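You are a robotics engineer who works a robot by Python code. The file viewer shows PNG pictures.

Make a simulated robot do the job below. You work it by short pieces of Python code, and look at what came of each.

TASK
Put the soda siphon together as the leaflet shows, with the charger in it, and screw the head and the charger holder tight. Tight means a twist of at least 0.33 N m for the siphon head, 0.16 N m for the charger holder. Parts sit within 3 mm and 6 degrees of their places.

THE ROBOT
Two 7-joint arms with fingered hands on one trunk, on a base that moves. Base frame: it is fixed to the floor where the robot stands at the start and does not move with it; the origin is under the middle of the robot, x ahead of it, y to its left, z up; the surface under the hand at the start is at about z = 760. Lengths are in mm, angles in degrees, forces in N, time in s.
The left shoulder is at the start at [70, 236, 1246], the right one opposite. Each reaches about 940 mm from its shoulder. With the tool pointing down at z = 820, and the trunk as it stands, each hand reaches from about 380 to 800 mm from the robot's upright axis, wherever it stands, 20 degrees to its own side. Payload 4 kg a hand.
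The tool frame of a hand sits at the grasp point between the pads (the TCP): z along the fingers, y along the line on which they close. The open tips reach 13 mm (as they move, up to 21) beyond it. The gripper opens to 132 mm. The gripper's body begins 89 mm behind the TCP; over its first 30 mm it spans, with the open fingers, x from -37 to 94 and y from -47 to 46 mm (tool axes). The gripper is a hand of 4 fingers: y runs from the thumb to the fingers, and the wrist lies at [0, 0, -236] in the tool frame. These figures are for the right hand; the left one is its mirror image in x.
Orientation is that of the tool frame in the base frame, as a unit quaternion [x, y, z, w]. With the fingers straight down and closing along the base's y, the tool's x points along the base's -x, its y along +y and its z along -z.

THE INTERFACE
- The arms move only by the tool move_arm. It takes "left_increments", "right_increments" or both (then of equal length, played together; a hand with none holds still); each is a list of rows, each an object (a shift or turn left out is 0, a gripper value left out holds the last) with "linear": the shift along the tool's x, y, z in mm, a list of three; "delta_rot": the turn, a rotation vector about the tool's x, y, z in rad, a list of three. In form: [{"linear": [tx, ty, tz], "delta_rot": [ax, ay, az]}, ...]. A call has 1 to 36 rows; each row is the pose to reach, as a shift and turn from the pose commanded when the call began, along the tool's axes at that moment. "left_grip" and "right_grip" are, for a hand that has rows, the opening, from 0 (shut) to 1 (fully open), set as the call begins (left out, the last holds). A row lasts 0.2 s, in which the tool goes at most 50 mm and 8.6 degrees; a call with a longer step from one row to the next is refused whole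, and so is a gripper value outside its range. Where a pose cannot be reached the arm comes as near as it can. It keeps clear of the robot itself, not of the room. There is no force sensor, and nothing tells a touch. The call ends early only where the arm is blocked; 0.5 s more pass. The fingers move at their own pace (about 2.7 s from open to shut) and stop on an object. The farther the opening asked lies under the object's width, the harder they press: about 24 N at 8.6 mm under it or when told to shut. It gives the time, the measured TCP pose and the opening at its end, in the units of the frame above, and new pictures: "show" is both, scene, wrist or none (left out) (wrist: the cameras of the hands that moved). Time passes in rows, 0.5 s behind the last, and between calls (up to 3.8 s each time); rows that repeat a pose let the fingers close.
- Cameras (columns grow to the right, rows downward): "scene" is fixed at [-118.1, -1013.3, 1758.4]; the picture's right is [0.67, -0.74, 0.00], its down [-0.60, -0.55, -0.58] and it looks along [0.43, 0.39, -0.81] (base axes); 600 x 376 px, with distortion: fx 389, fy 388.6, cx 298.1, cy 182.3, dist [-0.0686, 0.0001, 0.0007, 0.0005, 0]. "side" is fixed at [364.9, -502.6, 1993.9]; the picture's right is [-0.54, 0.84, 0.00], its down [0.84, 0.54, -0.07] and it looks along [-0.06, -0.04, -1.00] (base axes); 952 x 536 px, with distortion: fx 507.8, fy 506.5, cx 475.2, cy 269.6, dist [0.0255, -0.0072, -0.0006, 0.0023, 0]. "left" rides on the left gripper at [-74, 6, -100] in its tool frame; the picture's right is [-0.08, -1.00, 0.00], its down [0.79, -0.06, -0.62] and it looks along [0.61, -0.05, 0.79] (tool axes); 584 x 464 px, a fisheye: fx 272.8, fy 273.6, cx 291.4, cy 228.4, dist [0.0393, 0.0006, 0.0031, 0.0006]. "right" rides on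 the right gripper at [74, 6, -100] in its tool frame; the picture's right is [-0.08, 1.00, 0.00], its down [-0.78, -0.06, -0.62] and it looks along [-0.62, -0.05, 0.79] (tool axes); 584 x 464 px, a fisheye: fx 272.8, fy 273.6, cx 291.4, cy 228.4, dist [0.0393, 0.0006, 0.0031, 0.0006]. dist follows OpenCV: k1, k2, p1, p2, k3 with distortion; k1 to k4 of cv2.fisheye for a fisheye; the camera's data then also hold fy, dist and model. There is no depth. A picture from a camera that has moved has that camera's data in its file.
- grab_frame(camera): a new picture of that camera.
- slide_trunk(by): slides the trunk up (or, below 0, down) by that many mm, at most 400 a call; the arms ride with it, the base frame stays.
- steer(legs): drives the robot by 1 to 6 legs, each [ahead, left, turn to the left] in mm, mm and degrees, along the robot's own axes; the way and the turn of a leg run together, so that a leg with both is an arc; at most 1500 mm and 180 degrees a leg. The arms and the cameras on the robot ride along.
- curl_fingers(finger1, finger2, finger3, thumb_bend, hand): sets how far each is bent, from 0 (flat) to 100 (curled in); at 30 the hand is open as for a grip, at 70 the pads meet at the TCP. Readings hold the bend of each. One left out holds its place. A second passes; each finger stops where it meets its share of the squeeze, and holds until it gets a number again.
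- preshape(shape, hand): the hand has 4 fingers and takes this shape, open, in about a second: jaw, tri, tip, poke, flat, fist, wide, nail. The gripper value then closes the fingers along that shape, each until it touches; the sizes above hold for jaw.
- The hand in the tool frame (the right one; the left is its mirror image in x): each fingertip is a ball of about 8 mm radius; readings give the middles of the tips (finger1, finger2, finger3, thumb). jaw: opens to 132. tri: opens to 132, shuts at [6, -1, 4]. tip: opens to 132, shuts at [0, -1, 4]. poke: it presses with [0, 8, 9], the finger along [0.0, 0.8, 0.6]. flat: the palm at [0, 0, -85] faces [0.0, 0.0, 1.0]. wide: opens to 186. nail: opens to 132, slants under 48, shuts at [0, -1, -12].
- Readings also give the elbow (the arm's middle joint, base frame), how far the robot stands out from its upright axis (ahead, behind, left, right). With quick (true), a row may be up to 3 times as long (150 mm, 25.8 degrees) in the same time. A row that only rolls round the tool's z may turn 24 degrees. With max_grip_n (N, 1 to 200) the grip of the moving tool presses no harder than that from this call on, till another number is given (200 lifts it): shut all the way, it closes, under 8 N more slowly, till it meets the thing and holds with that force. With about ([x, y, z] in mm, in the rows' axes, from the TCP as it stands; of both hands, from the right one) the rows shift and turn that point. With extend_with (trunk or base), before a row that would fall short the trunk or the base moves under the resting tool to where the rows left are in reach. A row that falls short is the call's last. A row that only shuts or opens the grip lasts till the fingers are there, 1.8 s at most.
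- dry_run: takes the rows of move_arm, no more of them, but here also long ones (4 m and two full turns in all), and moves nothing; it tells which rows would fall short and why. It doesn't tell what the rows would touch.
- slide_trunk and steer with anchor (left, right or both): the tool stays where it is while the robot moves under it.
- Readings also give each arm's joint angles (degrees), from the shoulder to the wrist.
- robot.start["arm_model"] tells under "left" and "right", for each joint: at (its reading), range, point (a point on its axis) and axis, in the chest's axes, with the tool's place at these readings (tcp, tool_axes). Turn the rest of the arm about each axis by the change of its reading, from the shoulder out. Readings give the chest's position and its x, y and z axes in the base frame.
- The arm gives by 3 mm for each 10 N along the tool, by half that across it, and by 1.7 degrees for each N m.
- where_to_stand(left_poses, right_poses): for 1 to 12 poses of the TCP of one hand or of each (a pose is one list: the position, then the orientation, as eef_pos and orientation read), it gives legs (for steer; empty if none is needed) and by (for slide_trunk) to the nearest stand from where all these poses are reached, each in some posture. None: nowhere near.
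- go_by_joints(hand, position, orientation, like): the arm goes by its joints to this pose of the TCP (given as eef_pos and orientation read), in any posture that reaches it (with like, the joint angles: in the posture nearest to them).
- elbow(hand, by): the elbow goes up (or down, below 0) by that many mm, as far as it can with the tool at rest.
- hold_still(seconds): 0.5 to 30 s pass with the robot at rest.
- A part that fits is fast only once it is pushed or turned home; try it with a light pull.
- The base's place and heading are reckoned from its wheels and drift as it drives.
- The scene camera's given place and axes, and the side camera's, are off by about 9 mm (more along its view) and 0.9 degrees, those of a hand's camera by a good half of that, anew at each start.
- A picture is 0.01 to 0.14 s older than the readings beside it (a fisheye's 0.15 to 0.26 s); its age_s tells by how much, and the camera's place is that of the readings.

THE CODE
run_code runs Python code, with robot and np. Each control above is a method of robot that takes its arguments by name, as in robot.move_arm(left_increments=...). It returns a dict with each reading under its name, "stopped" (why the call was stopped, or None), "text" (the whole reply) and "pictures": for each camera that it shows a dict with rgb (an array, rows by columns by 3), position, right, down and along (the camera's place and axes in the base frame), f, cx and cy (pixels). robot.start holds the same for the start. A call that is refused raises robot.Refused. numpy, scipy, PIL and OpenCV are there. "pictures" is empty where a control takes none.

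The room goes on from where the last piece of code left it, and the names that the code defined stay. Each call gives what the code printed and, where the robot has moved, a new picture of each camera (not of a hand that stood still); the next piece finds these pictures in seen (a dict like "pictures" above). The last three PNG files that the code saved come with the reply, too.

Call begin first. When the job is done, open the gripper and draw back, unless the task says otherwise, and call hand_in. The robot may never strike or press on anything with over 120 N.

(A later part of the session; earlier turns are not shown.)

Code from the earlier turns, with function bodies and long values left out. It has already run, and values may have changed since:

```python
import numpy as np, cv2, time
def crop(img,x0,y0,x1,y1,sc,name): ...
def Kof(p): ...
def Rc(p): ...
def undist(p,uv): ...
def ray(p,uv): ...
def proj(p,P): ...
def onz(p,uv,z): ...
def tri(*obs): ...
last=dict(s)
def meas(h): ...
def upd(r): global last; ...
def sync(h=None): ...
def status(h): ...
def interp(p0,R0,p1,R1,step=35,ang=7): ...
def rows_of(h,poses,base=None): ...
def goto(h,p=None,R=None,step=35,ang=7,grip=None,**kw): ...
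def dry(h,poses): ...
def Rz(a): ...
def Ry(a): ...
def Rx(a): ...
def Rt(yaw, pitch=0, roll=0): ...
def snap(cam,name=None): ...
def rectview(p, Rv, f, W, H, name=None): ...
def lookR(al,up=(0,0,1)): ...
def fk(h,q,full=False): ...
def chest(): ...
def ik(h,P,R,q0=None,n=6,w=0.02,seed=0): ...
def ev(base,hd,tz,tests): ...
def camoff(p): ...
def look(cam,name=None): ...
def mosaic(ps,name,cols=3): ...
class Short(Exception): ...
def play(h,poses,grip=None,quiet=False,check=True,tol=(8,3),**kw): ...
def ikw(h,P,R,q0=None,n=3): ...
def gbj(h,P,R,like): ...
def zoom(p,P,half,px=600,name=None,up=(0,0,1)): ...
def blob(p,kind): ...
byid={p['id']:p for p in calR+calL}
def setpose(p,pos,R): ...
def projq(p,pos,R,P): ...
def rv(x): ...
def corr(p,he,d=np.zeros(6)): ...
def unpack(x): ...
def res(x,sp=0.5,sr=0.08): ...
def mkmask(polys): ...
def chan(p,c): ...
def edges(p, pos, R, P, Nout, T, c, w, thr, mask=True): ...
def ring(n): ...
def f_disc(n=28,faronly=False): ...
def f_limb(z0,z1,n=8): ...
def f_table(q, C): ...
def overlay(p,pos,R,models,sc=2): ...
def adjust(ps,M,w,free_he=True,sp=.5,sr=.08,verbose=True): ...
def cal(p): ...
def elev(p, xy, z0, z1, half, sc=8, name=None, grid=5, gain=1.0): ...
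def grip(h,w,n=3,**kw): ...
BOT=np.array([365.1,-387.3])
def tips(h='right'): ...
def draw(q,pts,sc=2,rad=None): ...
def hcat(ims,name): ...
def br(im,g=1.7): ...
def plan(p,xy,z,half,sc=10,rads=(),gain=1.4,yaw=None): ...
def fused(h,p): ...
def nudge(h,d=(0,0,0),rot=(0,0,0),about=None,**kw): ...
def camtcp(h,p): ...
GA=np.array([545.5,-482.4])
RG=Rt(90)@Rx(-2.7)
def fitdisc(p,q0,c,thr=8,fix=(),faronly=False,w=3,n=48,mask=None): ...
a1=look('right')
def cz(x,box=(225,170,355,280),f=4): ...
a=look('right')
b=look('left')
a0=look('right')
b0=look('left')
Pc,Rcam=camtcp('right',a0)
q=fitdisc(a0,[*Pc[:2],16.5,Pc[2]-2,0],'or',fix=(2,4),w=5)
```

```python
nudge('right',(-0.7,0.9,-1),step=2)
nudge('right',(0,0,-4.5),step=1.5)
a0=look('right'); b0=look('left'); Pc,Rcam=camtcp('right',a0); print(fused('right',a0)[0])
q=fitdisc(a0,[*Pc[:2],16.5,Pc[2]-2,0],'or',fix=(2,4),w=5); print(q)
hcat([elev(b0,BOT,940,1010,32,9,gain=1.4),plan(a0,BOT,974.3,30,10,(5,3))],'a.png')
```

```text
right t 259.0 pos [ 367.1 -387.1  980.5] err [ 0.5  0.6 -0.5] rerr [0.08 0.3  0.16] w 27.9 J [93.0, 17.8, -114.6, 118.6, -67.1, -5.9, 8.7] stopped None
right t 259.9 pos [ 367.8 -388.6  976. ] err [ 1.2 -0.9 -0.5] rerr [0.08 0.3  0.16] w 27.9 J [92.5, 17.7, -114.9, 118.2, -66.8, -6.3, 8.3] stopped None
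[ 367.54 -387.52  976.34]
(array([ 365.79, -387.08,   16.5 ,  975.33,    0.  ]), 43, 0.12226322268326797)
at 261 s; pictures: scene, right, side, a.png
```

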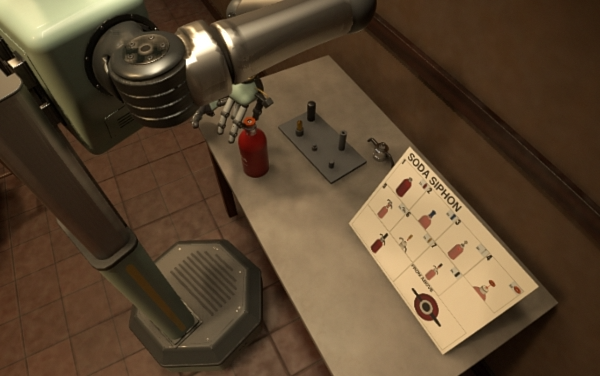

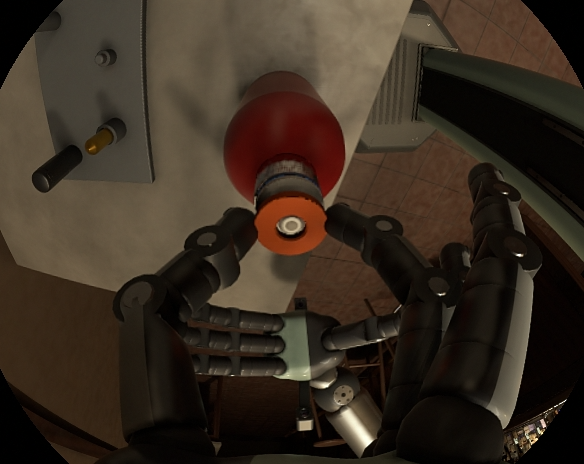

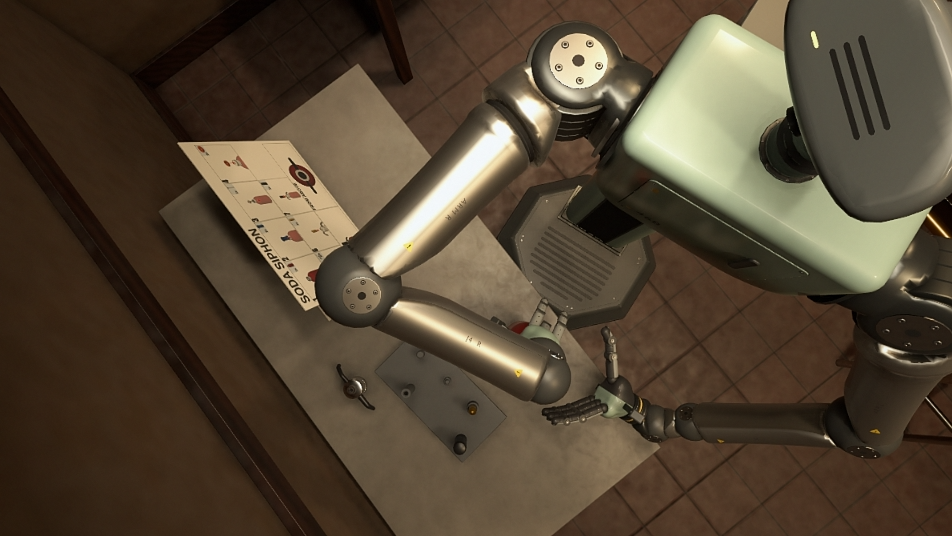

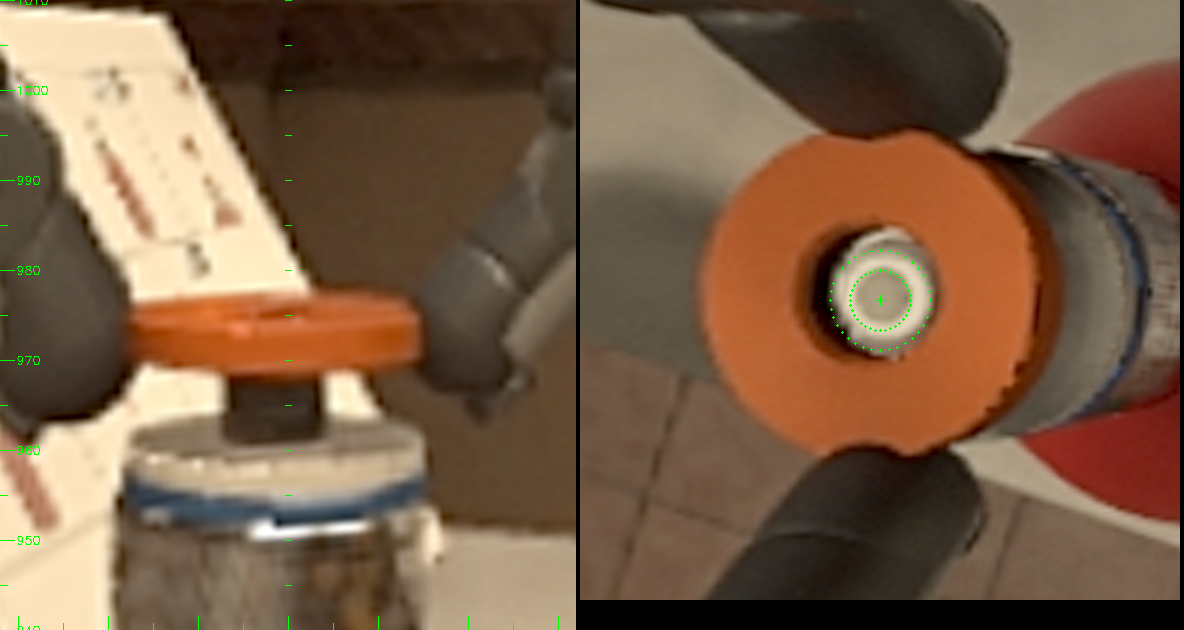

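```python
nudge('right',(0,-0.3,-5.5),step=1.5)
grip('right',46,n=2)
nudge('right',(0,0,25),step=8)
a=look('right'); b=look('left'); print(fused('right',a)[0])
print(fitdisc(a,[*BOT,16.5,966,0],'or',fix=(2,4),w=5),fitdisc(a,[*BOT,16.5,966,0],'or',fix=(3,4),w=5))
hcat([elev(b,BOT,920,990,32,9,gain=1.4),plan(a,BOT,966,30,10,(16.5,7)),plan(a,BOT,931,30,10,(17,))],'a.png')
```

```text
right t 262.2 pos [ 366.1 -388.8  971.6] err [-0.5 -0.8  0.6] rerr [0.08 0.3  0.16] w 27.9 J [91.9, 17.7, -115.3, 117.9, -66.5, -7.0, 8.0] stopped None
right grip 46 -> 44.4 tip [1.0, 56.0, 2.0, 57.0] [[23.3, 102.3, -12.2], [-0.5, 31.0, 5.4], [-22.8, 101.1, -11.8], [0.4, -31.7, 4.2]]
right t 264.9 pos [ 365.6 -387.1  996.8] err [-1.   0.9  0.8] rerr [0.08 0.3  0.16] w 44.3 J [94.4, 18.4, -113.1, 120.2, -68.4, -4.4, 9.7] stopped None
[ 366.07 -387.37  996.4 ]
(array([ 364.39, -388.52,   16.5 ,  965.39,    0.  ]), 48, 0.08899025533819112) (array([ 364.39, -388.89,   16.42,  966.  ,    0.  ]), 48, 0.08899076452910387)
at 266 s; pictures: scene, right, side, a.png
```

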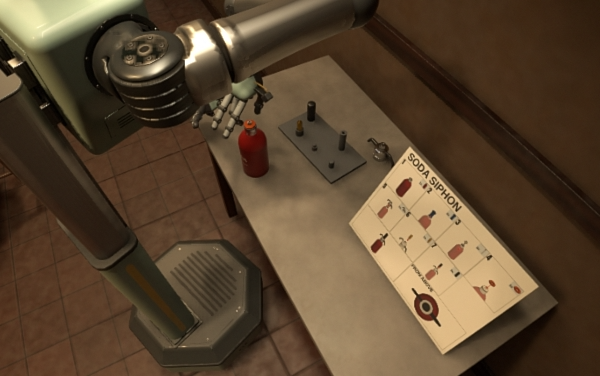

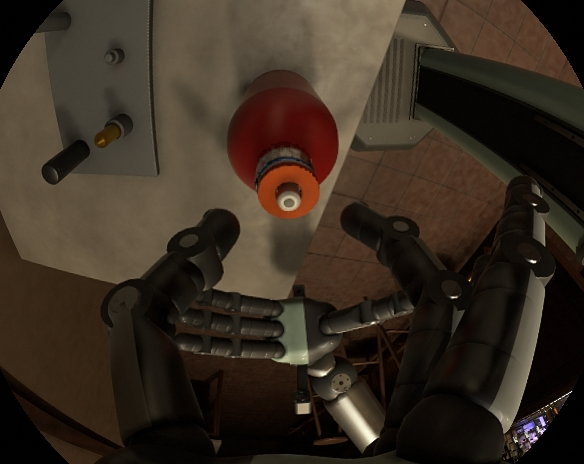

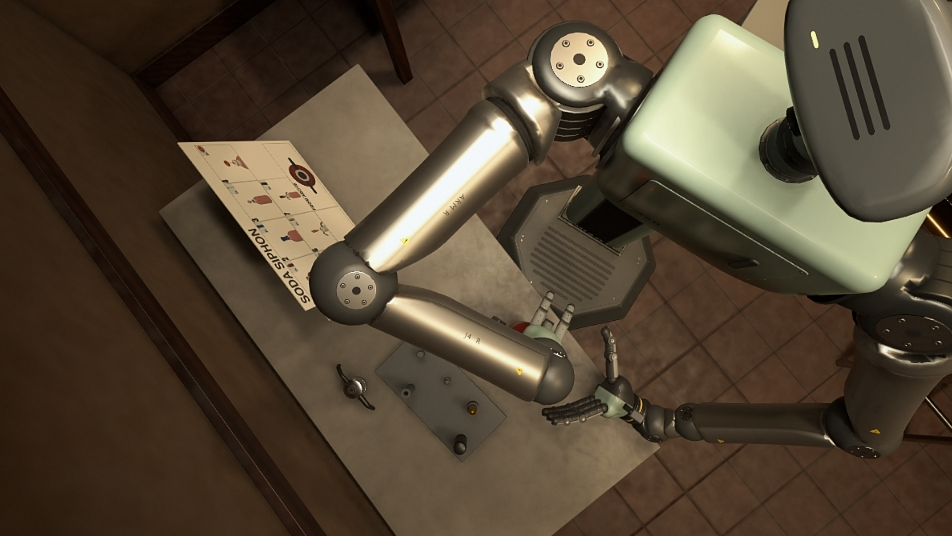

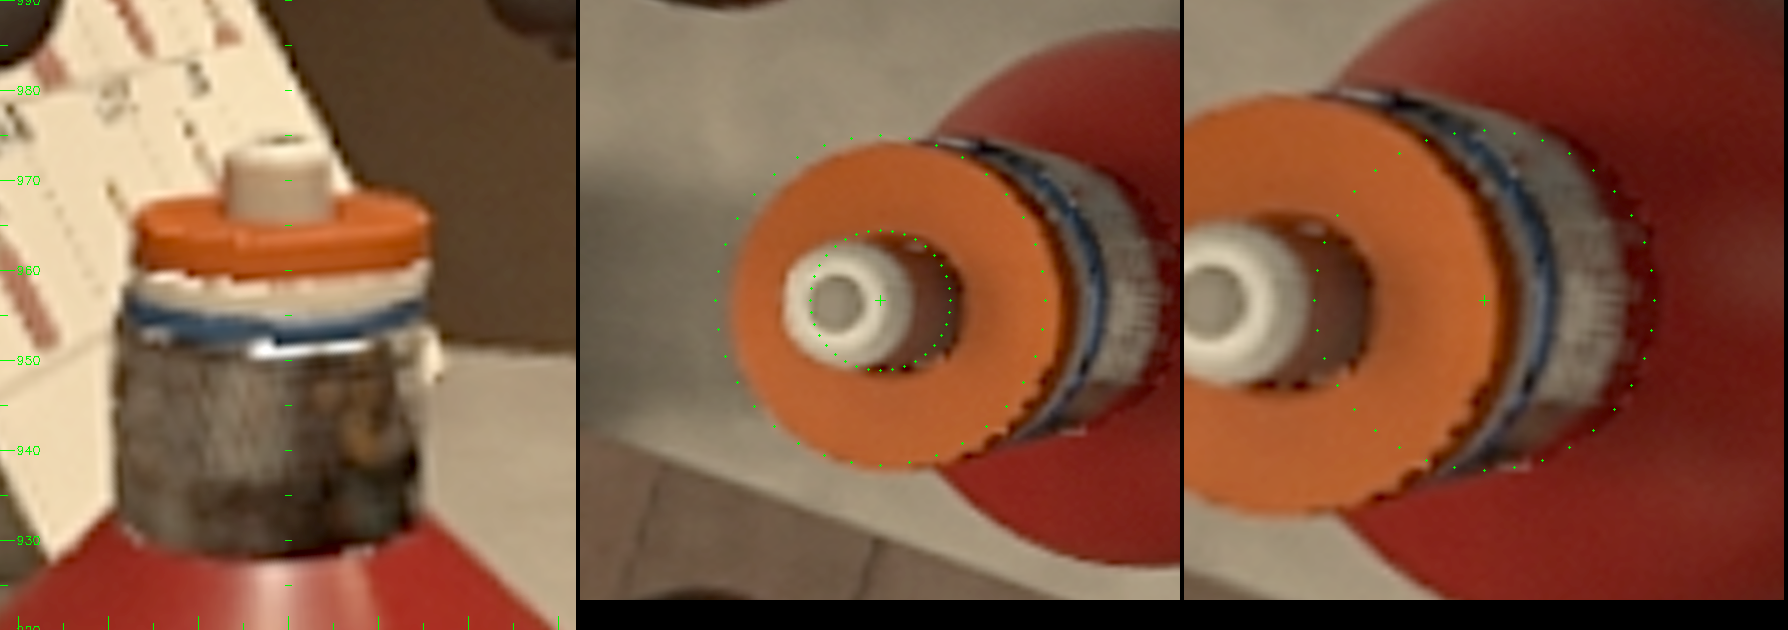

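```python
C={i:cal(p) for i,p in byid.items()}
for c_ in C.values(): c_['iscal']=True
print('leaf TL',tri((C[18],(391,31)),(C[19],(347,30)),(C[20],(351,23)),(C[23],(222,76)),(C[11],(81,309)),(C[17],(97,209))))
print('leaf BL',tri((C[18],(406,141)),(C[19],(379,149)),(C[20],(391,153)),(C[11],(109,87)),(C[17],(201,24))))
print('leaf foot back',tri((C[18],(355,108)),(C[19],(317,122)),(C[20],(317,130)),(C[11],(144,183)),(C[17],(188,141))))
print('head top',tri((C[20],(266,124)),(C[11],(233,223)),(C[17],(273,198)),(C[8],(194,286))))
HD=np.array([670.,-662])
hcat([plan(C[i],HD,800,75,4) for i in (17,5,14)]+[elev(C[21],HD,740,850,75,4,gain=1.4)],'a.png')
```

```text
leaf TL (array([ 543.87, -790.58, 1022.6 ]), [4.0, 0.7, 2.2, 1.2, 6.0, 2.6])
leaf BL (array([ 401.87, -740.6 ,  767.98]), [4.0, 1.0, 2.3, 0.8, 0.8])
leaf foot back (array([ 582.35, -800.53,  762.96]), [0.7, 0.8, 2.3, 2.6, 2.6])
head top (array([ 675.69, -656.12,  818.25]), [3.6, 0.9, 3.0, 3.3])
at 266 s; pictures: a.png
```

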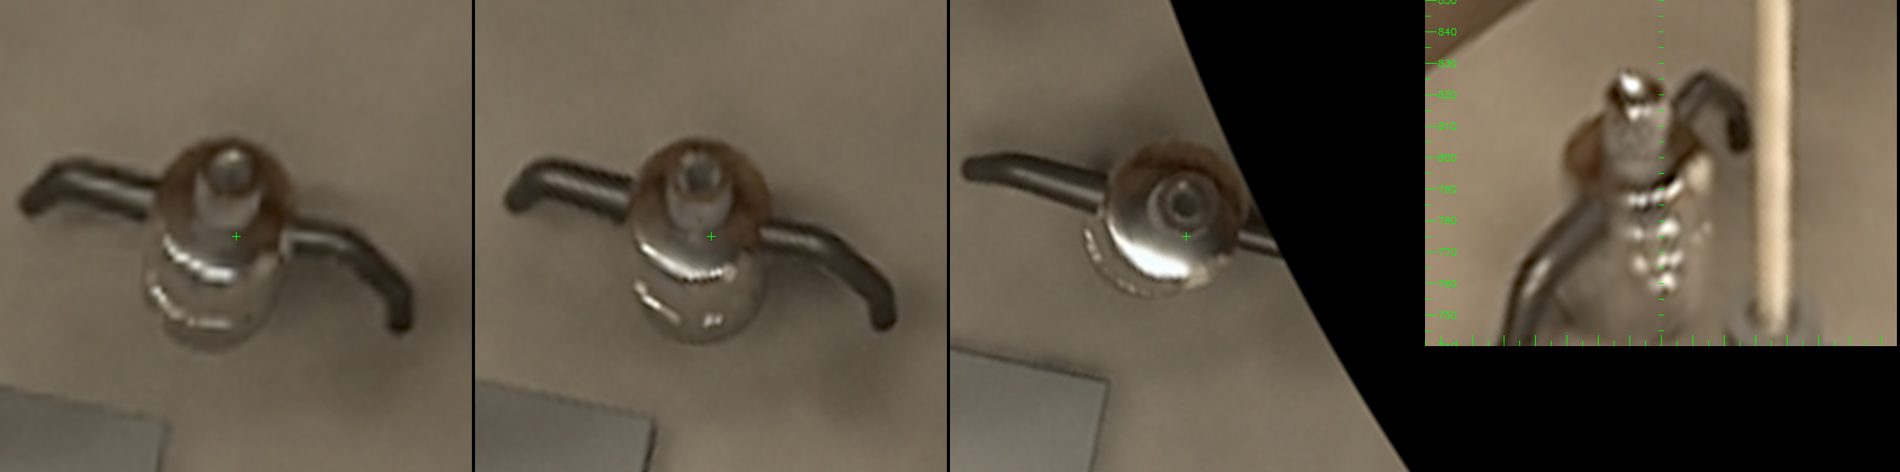

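```python
goto('right',[BOT[0]+5,BOT[1]-5,1040],Rt(90),step=20)
upd(robot.preshape(shape='jaw',hand='right'))
goto('right',[560,-560,1060],Rt(78))
r=upd(robot.slide_trunk(by=-110,anchor='left')); print(r['stopped'],last['chest position']); sync('right'); status('left'); status('right')
HD=np.array([677.,-660]); hv=[]
for P,R in [([630,-640,900],Rt(-10,15)),([677,-660,880],Rt(30)),([677,-660,870],Rt(78))]:
    goto('right',P,R); hv.append(look('right'))
hcat([np.vstack([plan(p,HD,805,75,4),elev(p,HD,720,850,75,4,gain=1.4)]) for p in hv],'a.png')
```

```text
right t 266.9 pos [ 370.6 -392.6 1042.3] err [ 0.5 -0.3  2.3] rerr [-0.    0.    0.08] w 44.3 J [100.9, 19.7, -110.2, 125.6, -70.7, -1.2, 14.0] stopped None
right t 269.9 pos [ 558.8 -560.3 1058.5] err [-1.2 -0.3 -1.5] rerr [-0.04  0.41  0.39] w 131.5 J [104.9, 36.1, -117.8, 94.6, -70.4, 10.6, -20.6] stopped None
None [4.9, -333.3, 1288.9]
left t 272.2 pos [ 363.5 -288.7  966.1] err [-1.5  1.3  1.1] rerr [-0.04  0.15  0.21] w 184.3 J [23.2, 53.9, -75.0, 101.0, 5.9, 60.0, 131.4] stopped None
right t 272.2 pos [ 560.  -560.   951.7] err [0. 0. 0.] rerr [0. 0. 0.] w 131.5 J [105.5, 36.0, -118.1, 94.8, -70.4, 10.9, -20.4] stopped None
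right t 275.8 pos [ 629.8 -640.2  899.8] err [-0.2 -0.2 -0.2] rerr [ 0.2  -0.14 -0.39] w 131.5 J [92.0, 45.6, -108.8, 88.6, -63.2, -10.2, 52.9] stopped None
right t 278.3 pos [ 676.8 -660.1  878.3] err [-0.2 -0.1 -1.7] rerr [ 0.39 -0.13 -0.34] w 131.5 J [91.1, 25.2, -120.9, 47.4, -66.7, 21.0, -3.0] stopped None
right t 280.6 pos [ 678.  -659.3  868.9] err [ 1.   0.7 -1.1] rerr [ 0.07 -0.09 -0.18] w 131.5 J [92.9, 24.7, -126.4, 49.6, -62.9, 24.1, -47.7] stopped None
at 281 s; pictures: scene, right, side, a.png
```

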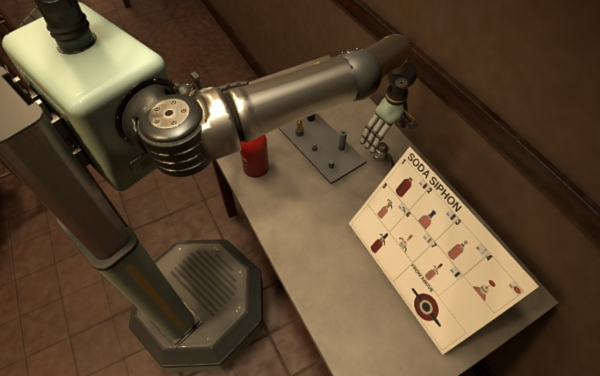

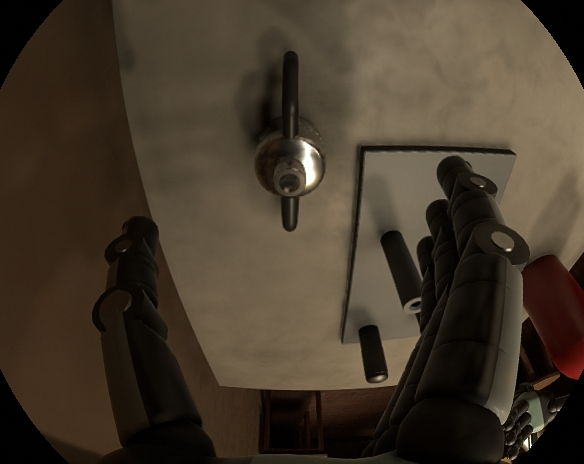

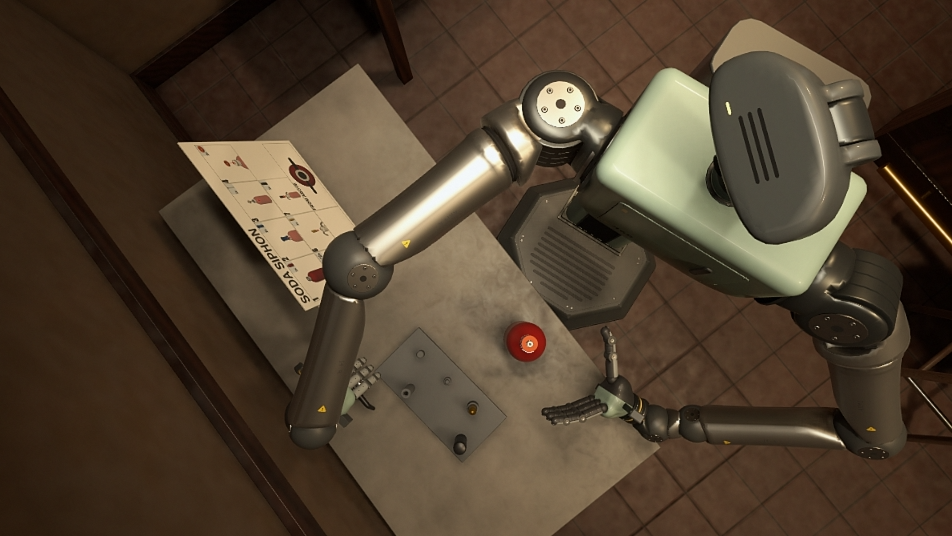

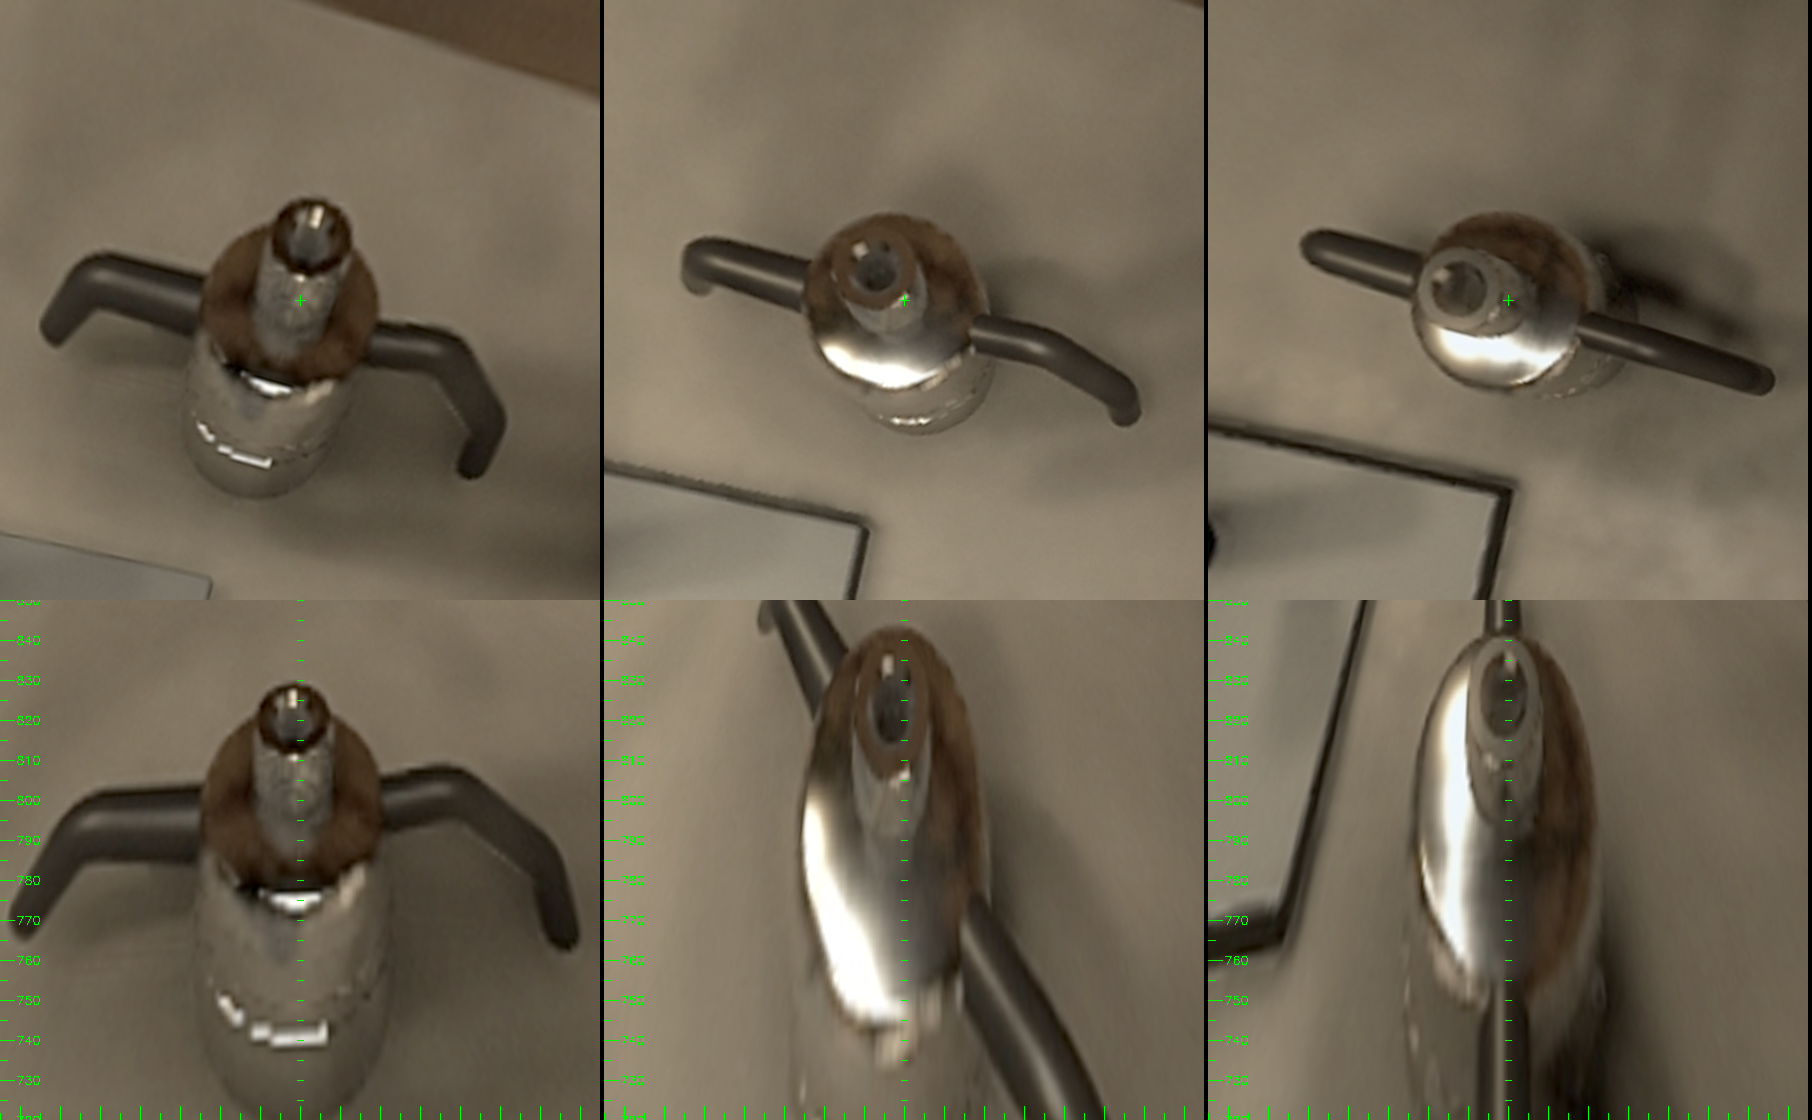

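```python
def pl2uv(p,xy,z,half,sc,px):  # pixel of a plan panel -> picture pixel
    return proj(cal(p),[xy[0]-((px[1]+.5)/sc-half),xy[1]-((px[0]+.5)/sc-half),z])
obs=[(cal(p),pl2uv(p,HD,805,75,4,px)) for p,px in zip(hv,[(311,237),(875-604,266),(1460-1208,288)])]
X_,e=tri(*obs); print(X_,e)
obs=[(cal(p),pl2uv(p,HD,805,75,4,px)) for p,px in zip(hv,[(470,468),(1124-604,413),(1763-1208,382)])]
X2,e=tri(*obs); print('spout tip',X2,e,np.degrees(np.arctan2(*(X_-X2)[1::-1])))
obs=[(cal(p),pl2uv(p,HD,805,75,4,px)) for p,px in zip(hv[:2],[(53,335),(698-604,282)])]
X3,e=tri(*obs); print('lever tip',X3,e,np.degrees(np.arctan2(*(X3-X_)[1::-1])))
HD=X_[:2].copy()
grip('right',74,n=1)
goto('right',[HD[0],HD[1],835],Rt(78),step=12)
a=look('right'); print(camtcp('right',a)[0])
hcat([plan(a,HD,X_[2],40,8,(10,5)),plan(a,HD,798,40,8,(23,)),plan(a,HD,759,40,8,(24,))],'a.png')
```

```text
[ 676.77 -657.5   822.38] [0.8, 0.7, 0.2]
spout tip [ 657.27 -721.28  768.52] [0.4, 1.0, 0.6] 73.00672745222332
lever tip [ 694.14 -594.3   774.28] [1.0, 1.0] 74.63114350664932
right grip 74 -> 74.7 jaw [48.0, 48.0, 48.0, 47.0] [[22.7, 44.2, 4.8], [-0.4, 45.7, 4.7], [-22.5, 44.0, 5.1], [-0.3, -46.9, 4.1]]
right t 284.6 pos [ 676.3 -656.7  833.1] err [-0.47  0.8  -1.9 ] rerr [ 0.22 -0.27 -0.18] w 74.3 J [88.7, 22.7, -126.9, 45.5, -60.1, 24.2, -47.7] stopped None
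[ 675.8  -657.82  834.4 ]
at 285 s; pictures: scene, right, side, a.png
```

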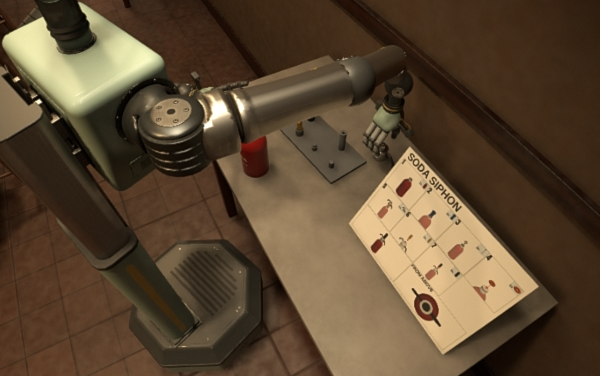

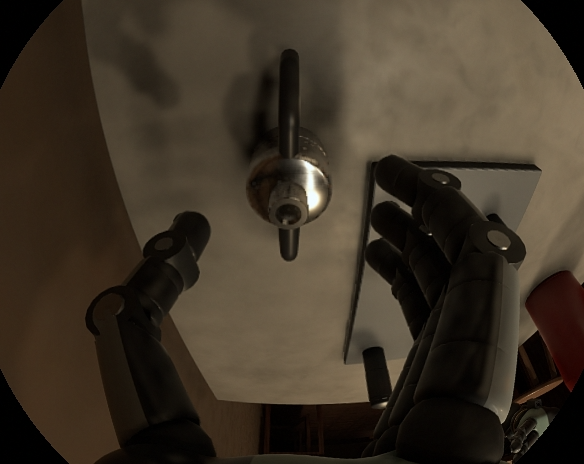

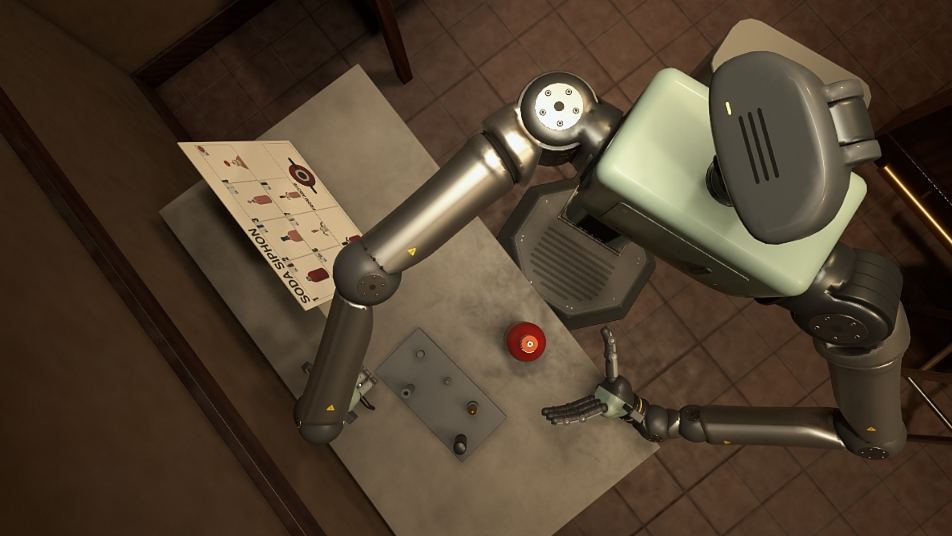

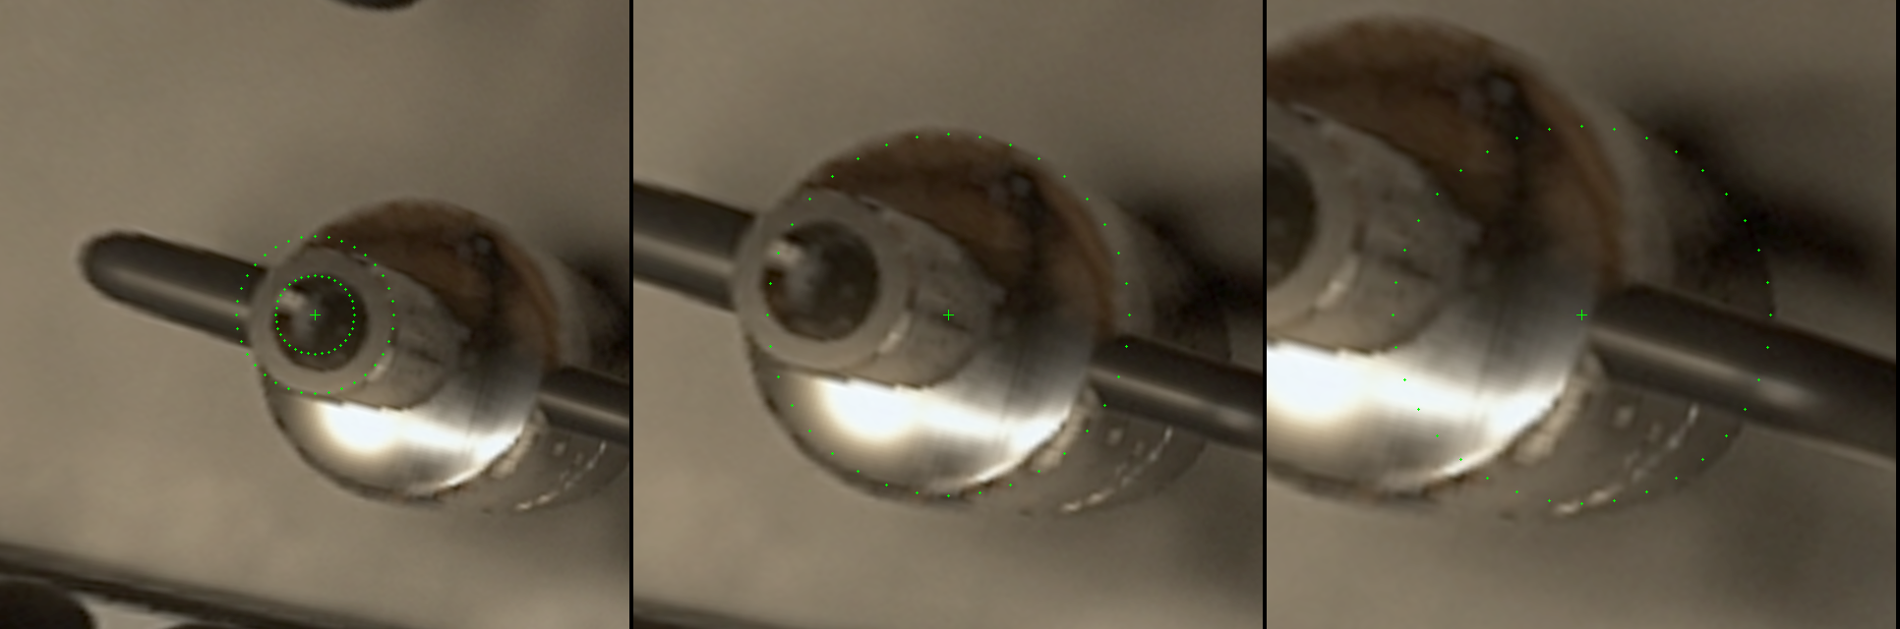

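```python
RH=Rt(74)@Rx(-1)
goto('right',[HD[0],HD[1]-0.5,792],RH,step=8)
grip('right',58,n=1)
a0=look('right'); print(fused('right',a0)[0],camtcp('right',a0)[0])
hcat([plan(a0,HD,X_[2],40,8,(9.2,6)),plan(a0,HD,801,45,8,(23,)),cz(a0,(190,120,400,320),3)],'a.png')
```

```text
right t 287.3 pos [ 676.3 -658.2  790.2] err [-0.47 -0.2  -1.8 ] rerr [-0.12  0.16 -0.1 ] w 74.3 J [82.0, 17.0, -129.5, 33.0, -58.0, 29.3, -46.6] stopped None
right grip 58 -> 57.8 jaw [53.0, 52.0, 52.0, 52.0] [[23.2, 37.2, 5.4], [0.4, 36.6, 3.8], [-23.4, 36.9, 5.4], [-0.5, -38.0, 4.0]]
[ 676.7  -658.08  790.44] [ 676.89 -657.97  790.48]
at 289 s; pictures: scene, right, side, a.png
```

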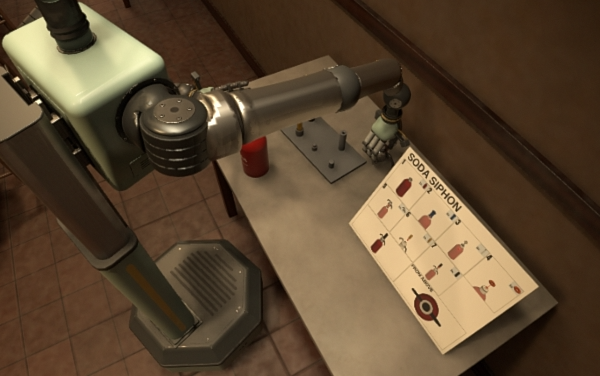

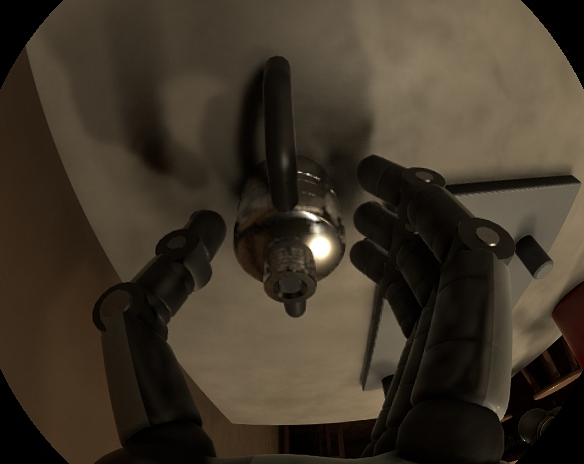

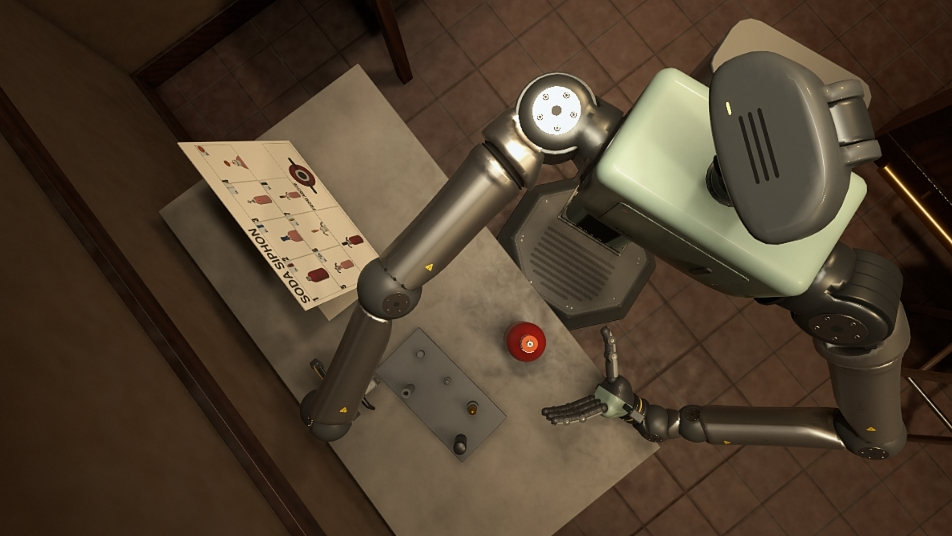

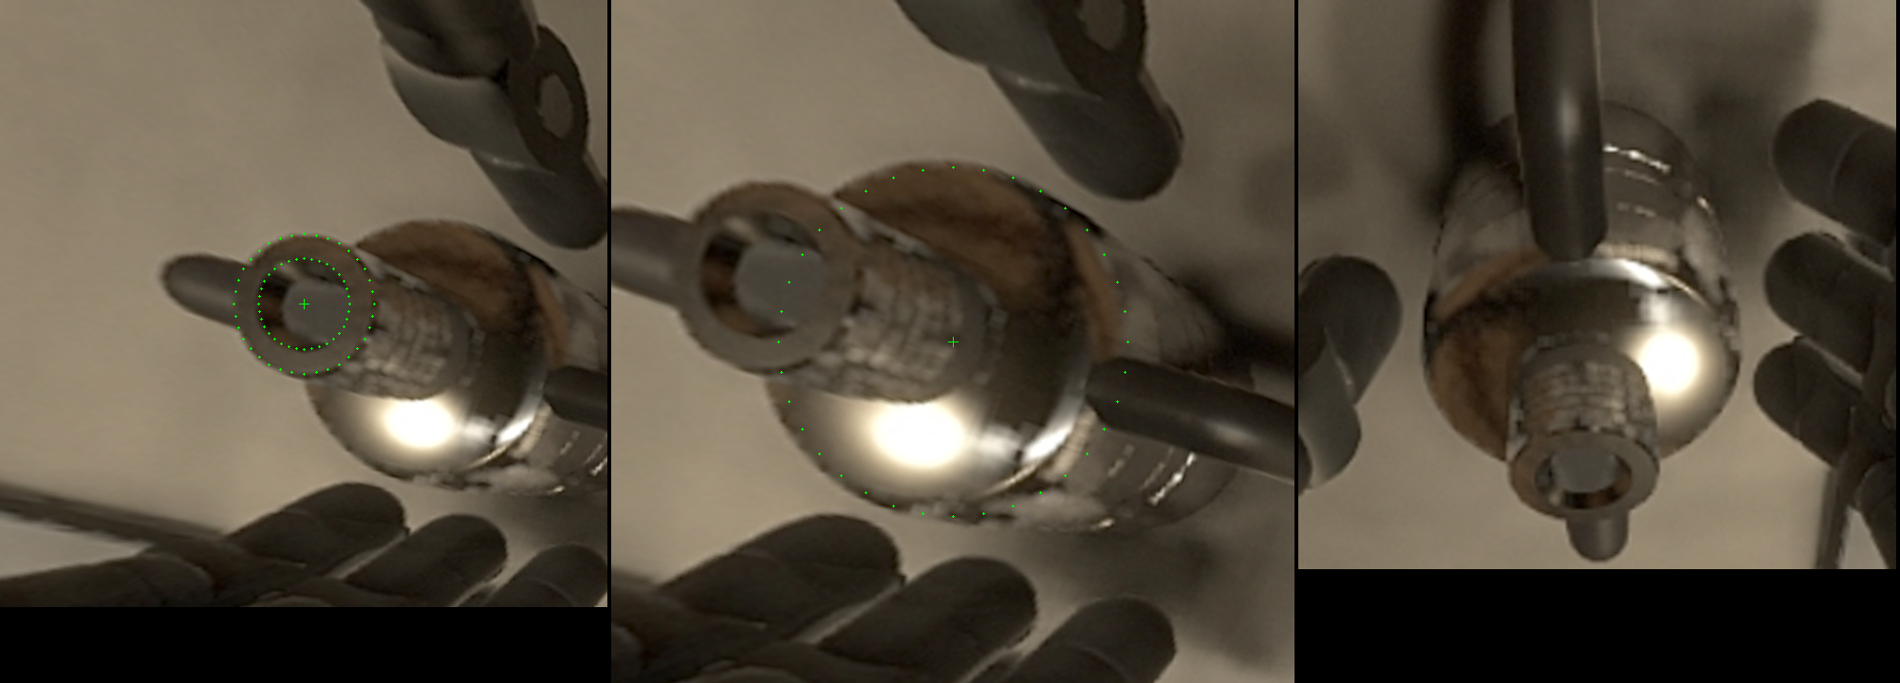

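```python
grip('right',0,n=6,max_grip_n=12)
a1=look('right'); print(last['right_width'],last['right_fingertips'])
nudge('right',(0,0,15),step=4)
a=look('right'); print(fused('right',a)[0],last['right_width'],last['right_fingertips'])
hcat([cz(x,(190,40,400,330),3) for x in(a0,a1,a)],'a.png')
```

```text
right grip 0 -> 36.7 jaw [65.0, 57.0, 64.0, 56.0] [[22.8, 17.6, 4.9], [0.5, 28.5, 5.4], [-22.9, 19.5, 5.0], [0.3, -32.0, 3.0]]
36.7 [[22.8, 17.6, 4.9], [0.5, 28.5, 5.4], [-22.9, 19.5, 5.0], [0.3, -32.0, 3.0]]
right t 293.1 pos [ 676.3 -657.3  805.3] err [-0.47  0.7  -1.7 ] rerr [-0.05  0.07 -0.1 ] w 36.0 J [84.0, 18.7, -128.1, 36.6, -59.5, 27.6, -46.4] stopped None
[ 676.58 -657.9   804.97] 36.1 [[22.8, 17.6, 4.9], [0.5, 28.5, 5.4], [-23.5, 17.9, 5.3], [0.3, -32.0, 3.0]]
at 294 s; pictures: scene, right, side, a.png
```

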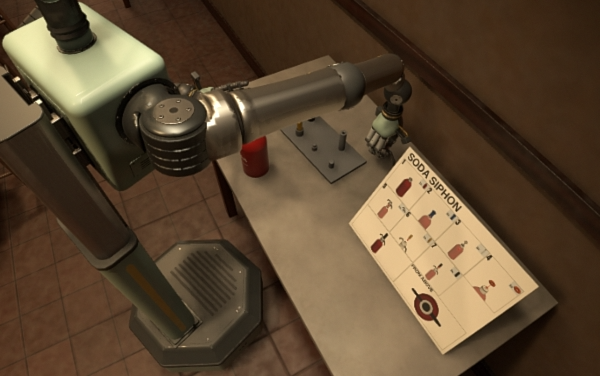

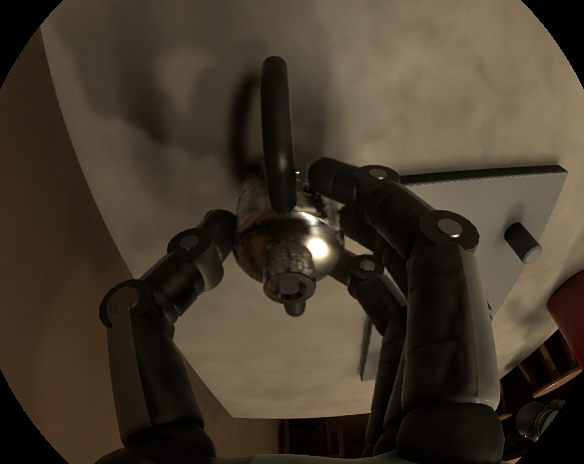

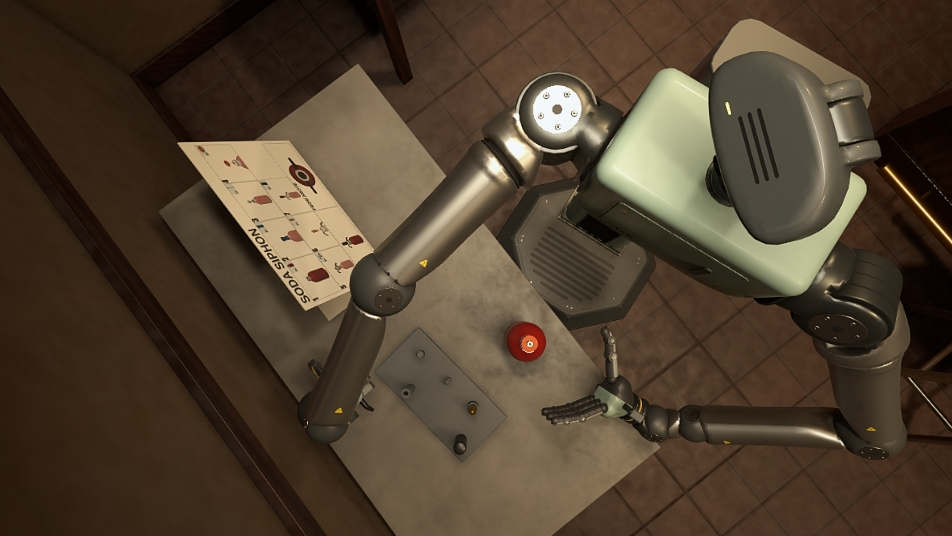

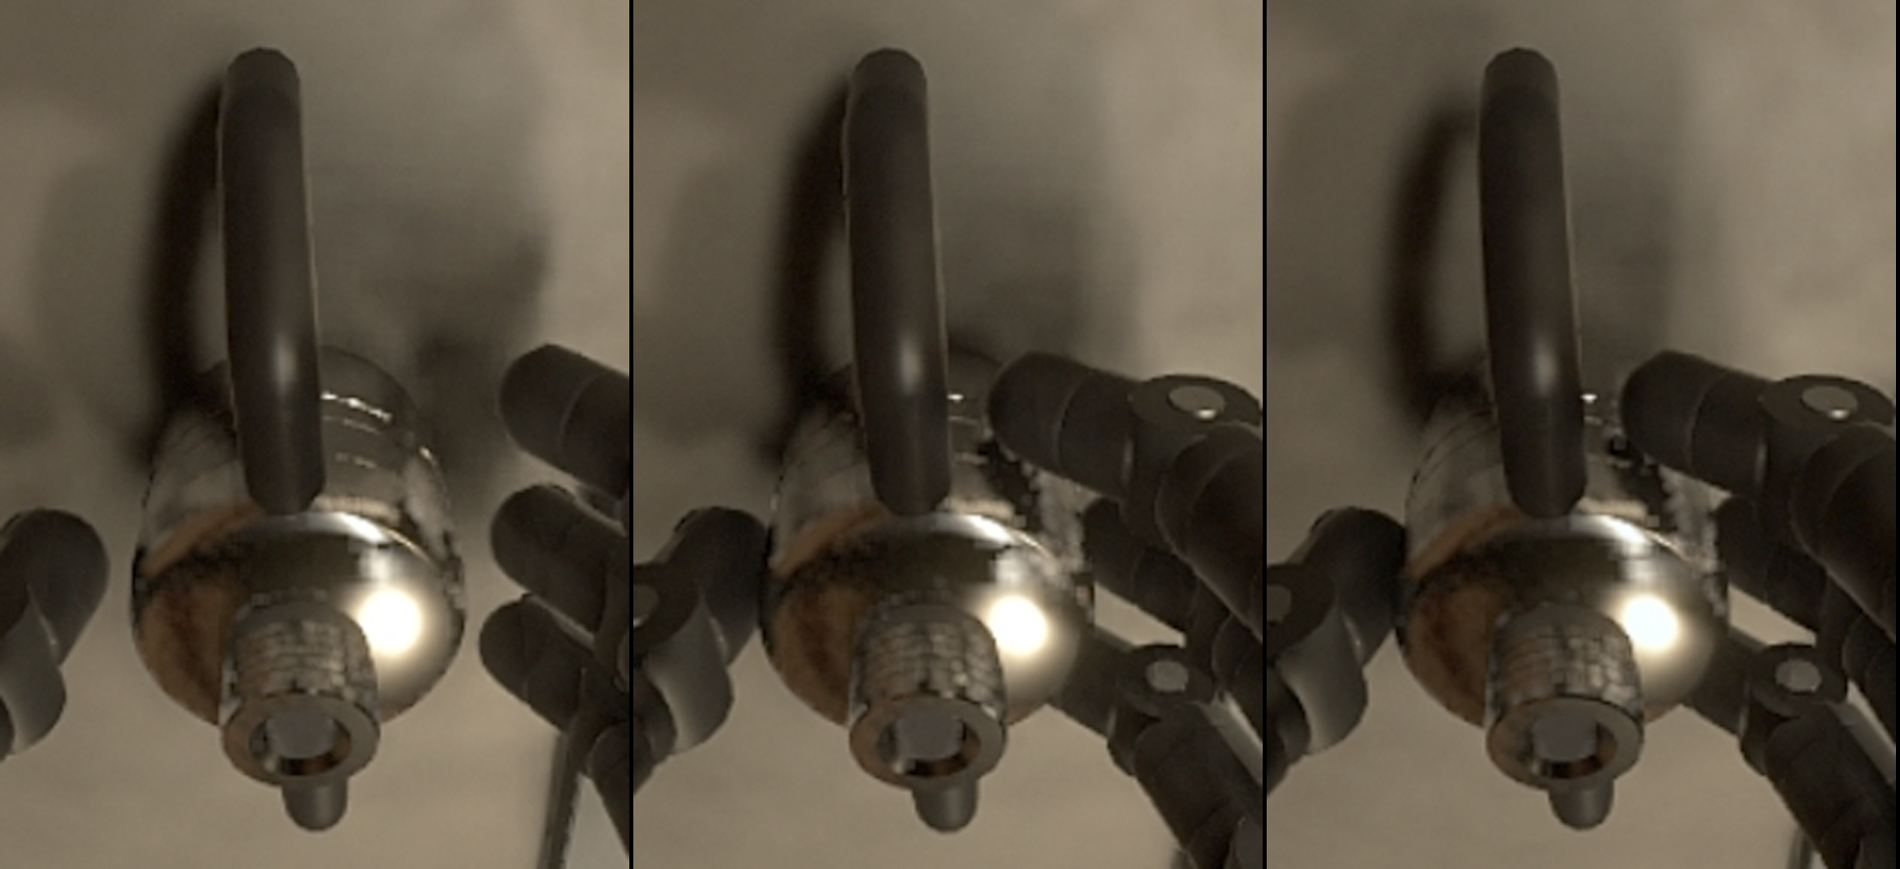

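```python
goto('right',[650,-630,950],RH,step=20)
r=upd(robot.slide_trunk(by=110,anchor='left')); print(r['stopped'],last['chest position']); sync('right'); status('left')
goto('right',[520,-520,1100],RH,step=25)
goto('right',[BOT[0],BOT[1],1125],Rt(90)@Rx(-1),step=25)
a=look('right'); b=look('left'); print(fused('right',a)[0],last['right_width'],last['right_fingertips'])
hcat([elev(b,BOT,1060,1130,50,9,gain=1.6),plan(b,BOT,1125-31.5,35,9,(17,24))],'a.png')
```

```text
right t 295.8 pos [ 649.3 -632.3  949.2] err [-0.7 -2.3 -0.8] rerr [-0.23 -0.07 -0.17] w 36.0 J [101.4, 30.0, -119.1, 64.2, -73.4, 19.5, -39.3] stopped None
None [6.8, -333.4, 1391.9]
left t 298.1 pos [ 363.2 -289.7  964.6] err [-1.8  0.3 -0.4] rerr [0.01 0.2  0.14] w 184.3 J [22.1, 42.2, -79.6, 78.5, 7.1, 71.6, 126.7] stopped None
right t 300.3 pos [ 523.1 -519.2 1101.1] err [3.1 0.8 1.1] rerr [-0.14  0.   -0.1 ] w 35.8 J [111.3, 34.9, -116.0, 104.5, -72.7, 14.2, -5.9] stopped None
right t 302.7 pos [ 363.6 -386.1 1125.9] err [-1.5  1.2  0.9] rerr [-0.08 -0.11 -0.24] w 35.8 J [116.0, 19.8, -107.1, 129.5, -68.2, 14.6, 19.1] stopped None
[ 364.41 -384.33 1126.26] 35.8 [[22.7, 17.6, 5.0], [0.5, 28.5, 5.4], [-22.9, 19.0, 4.8], [0.3, -32.0, 3.0]]
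at 304 s; pictures: scene, right, side, a.png
```

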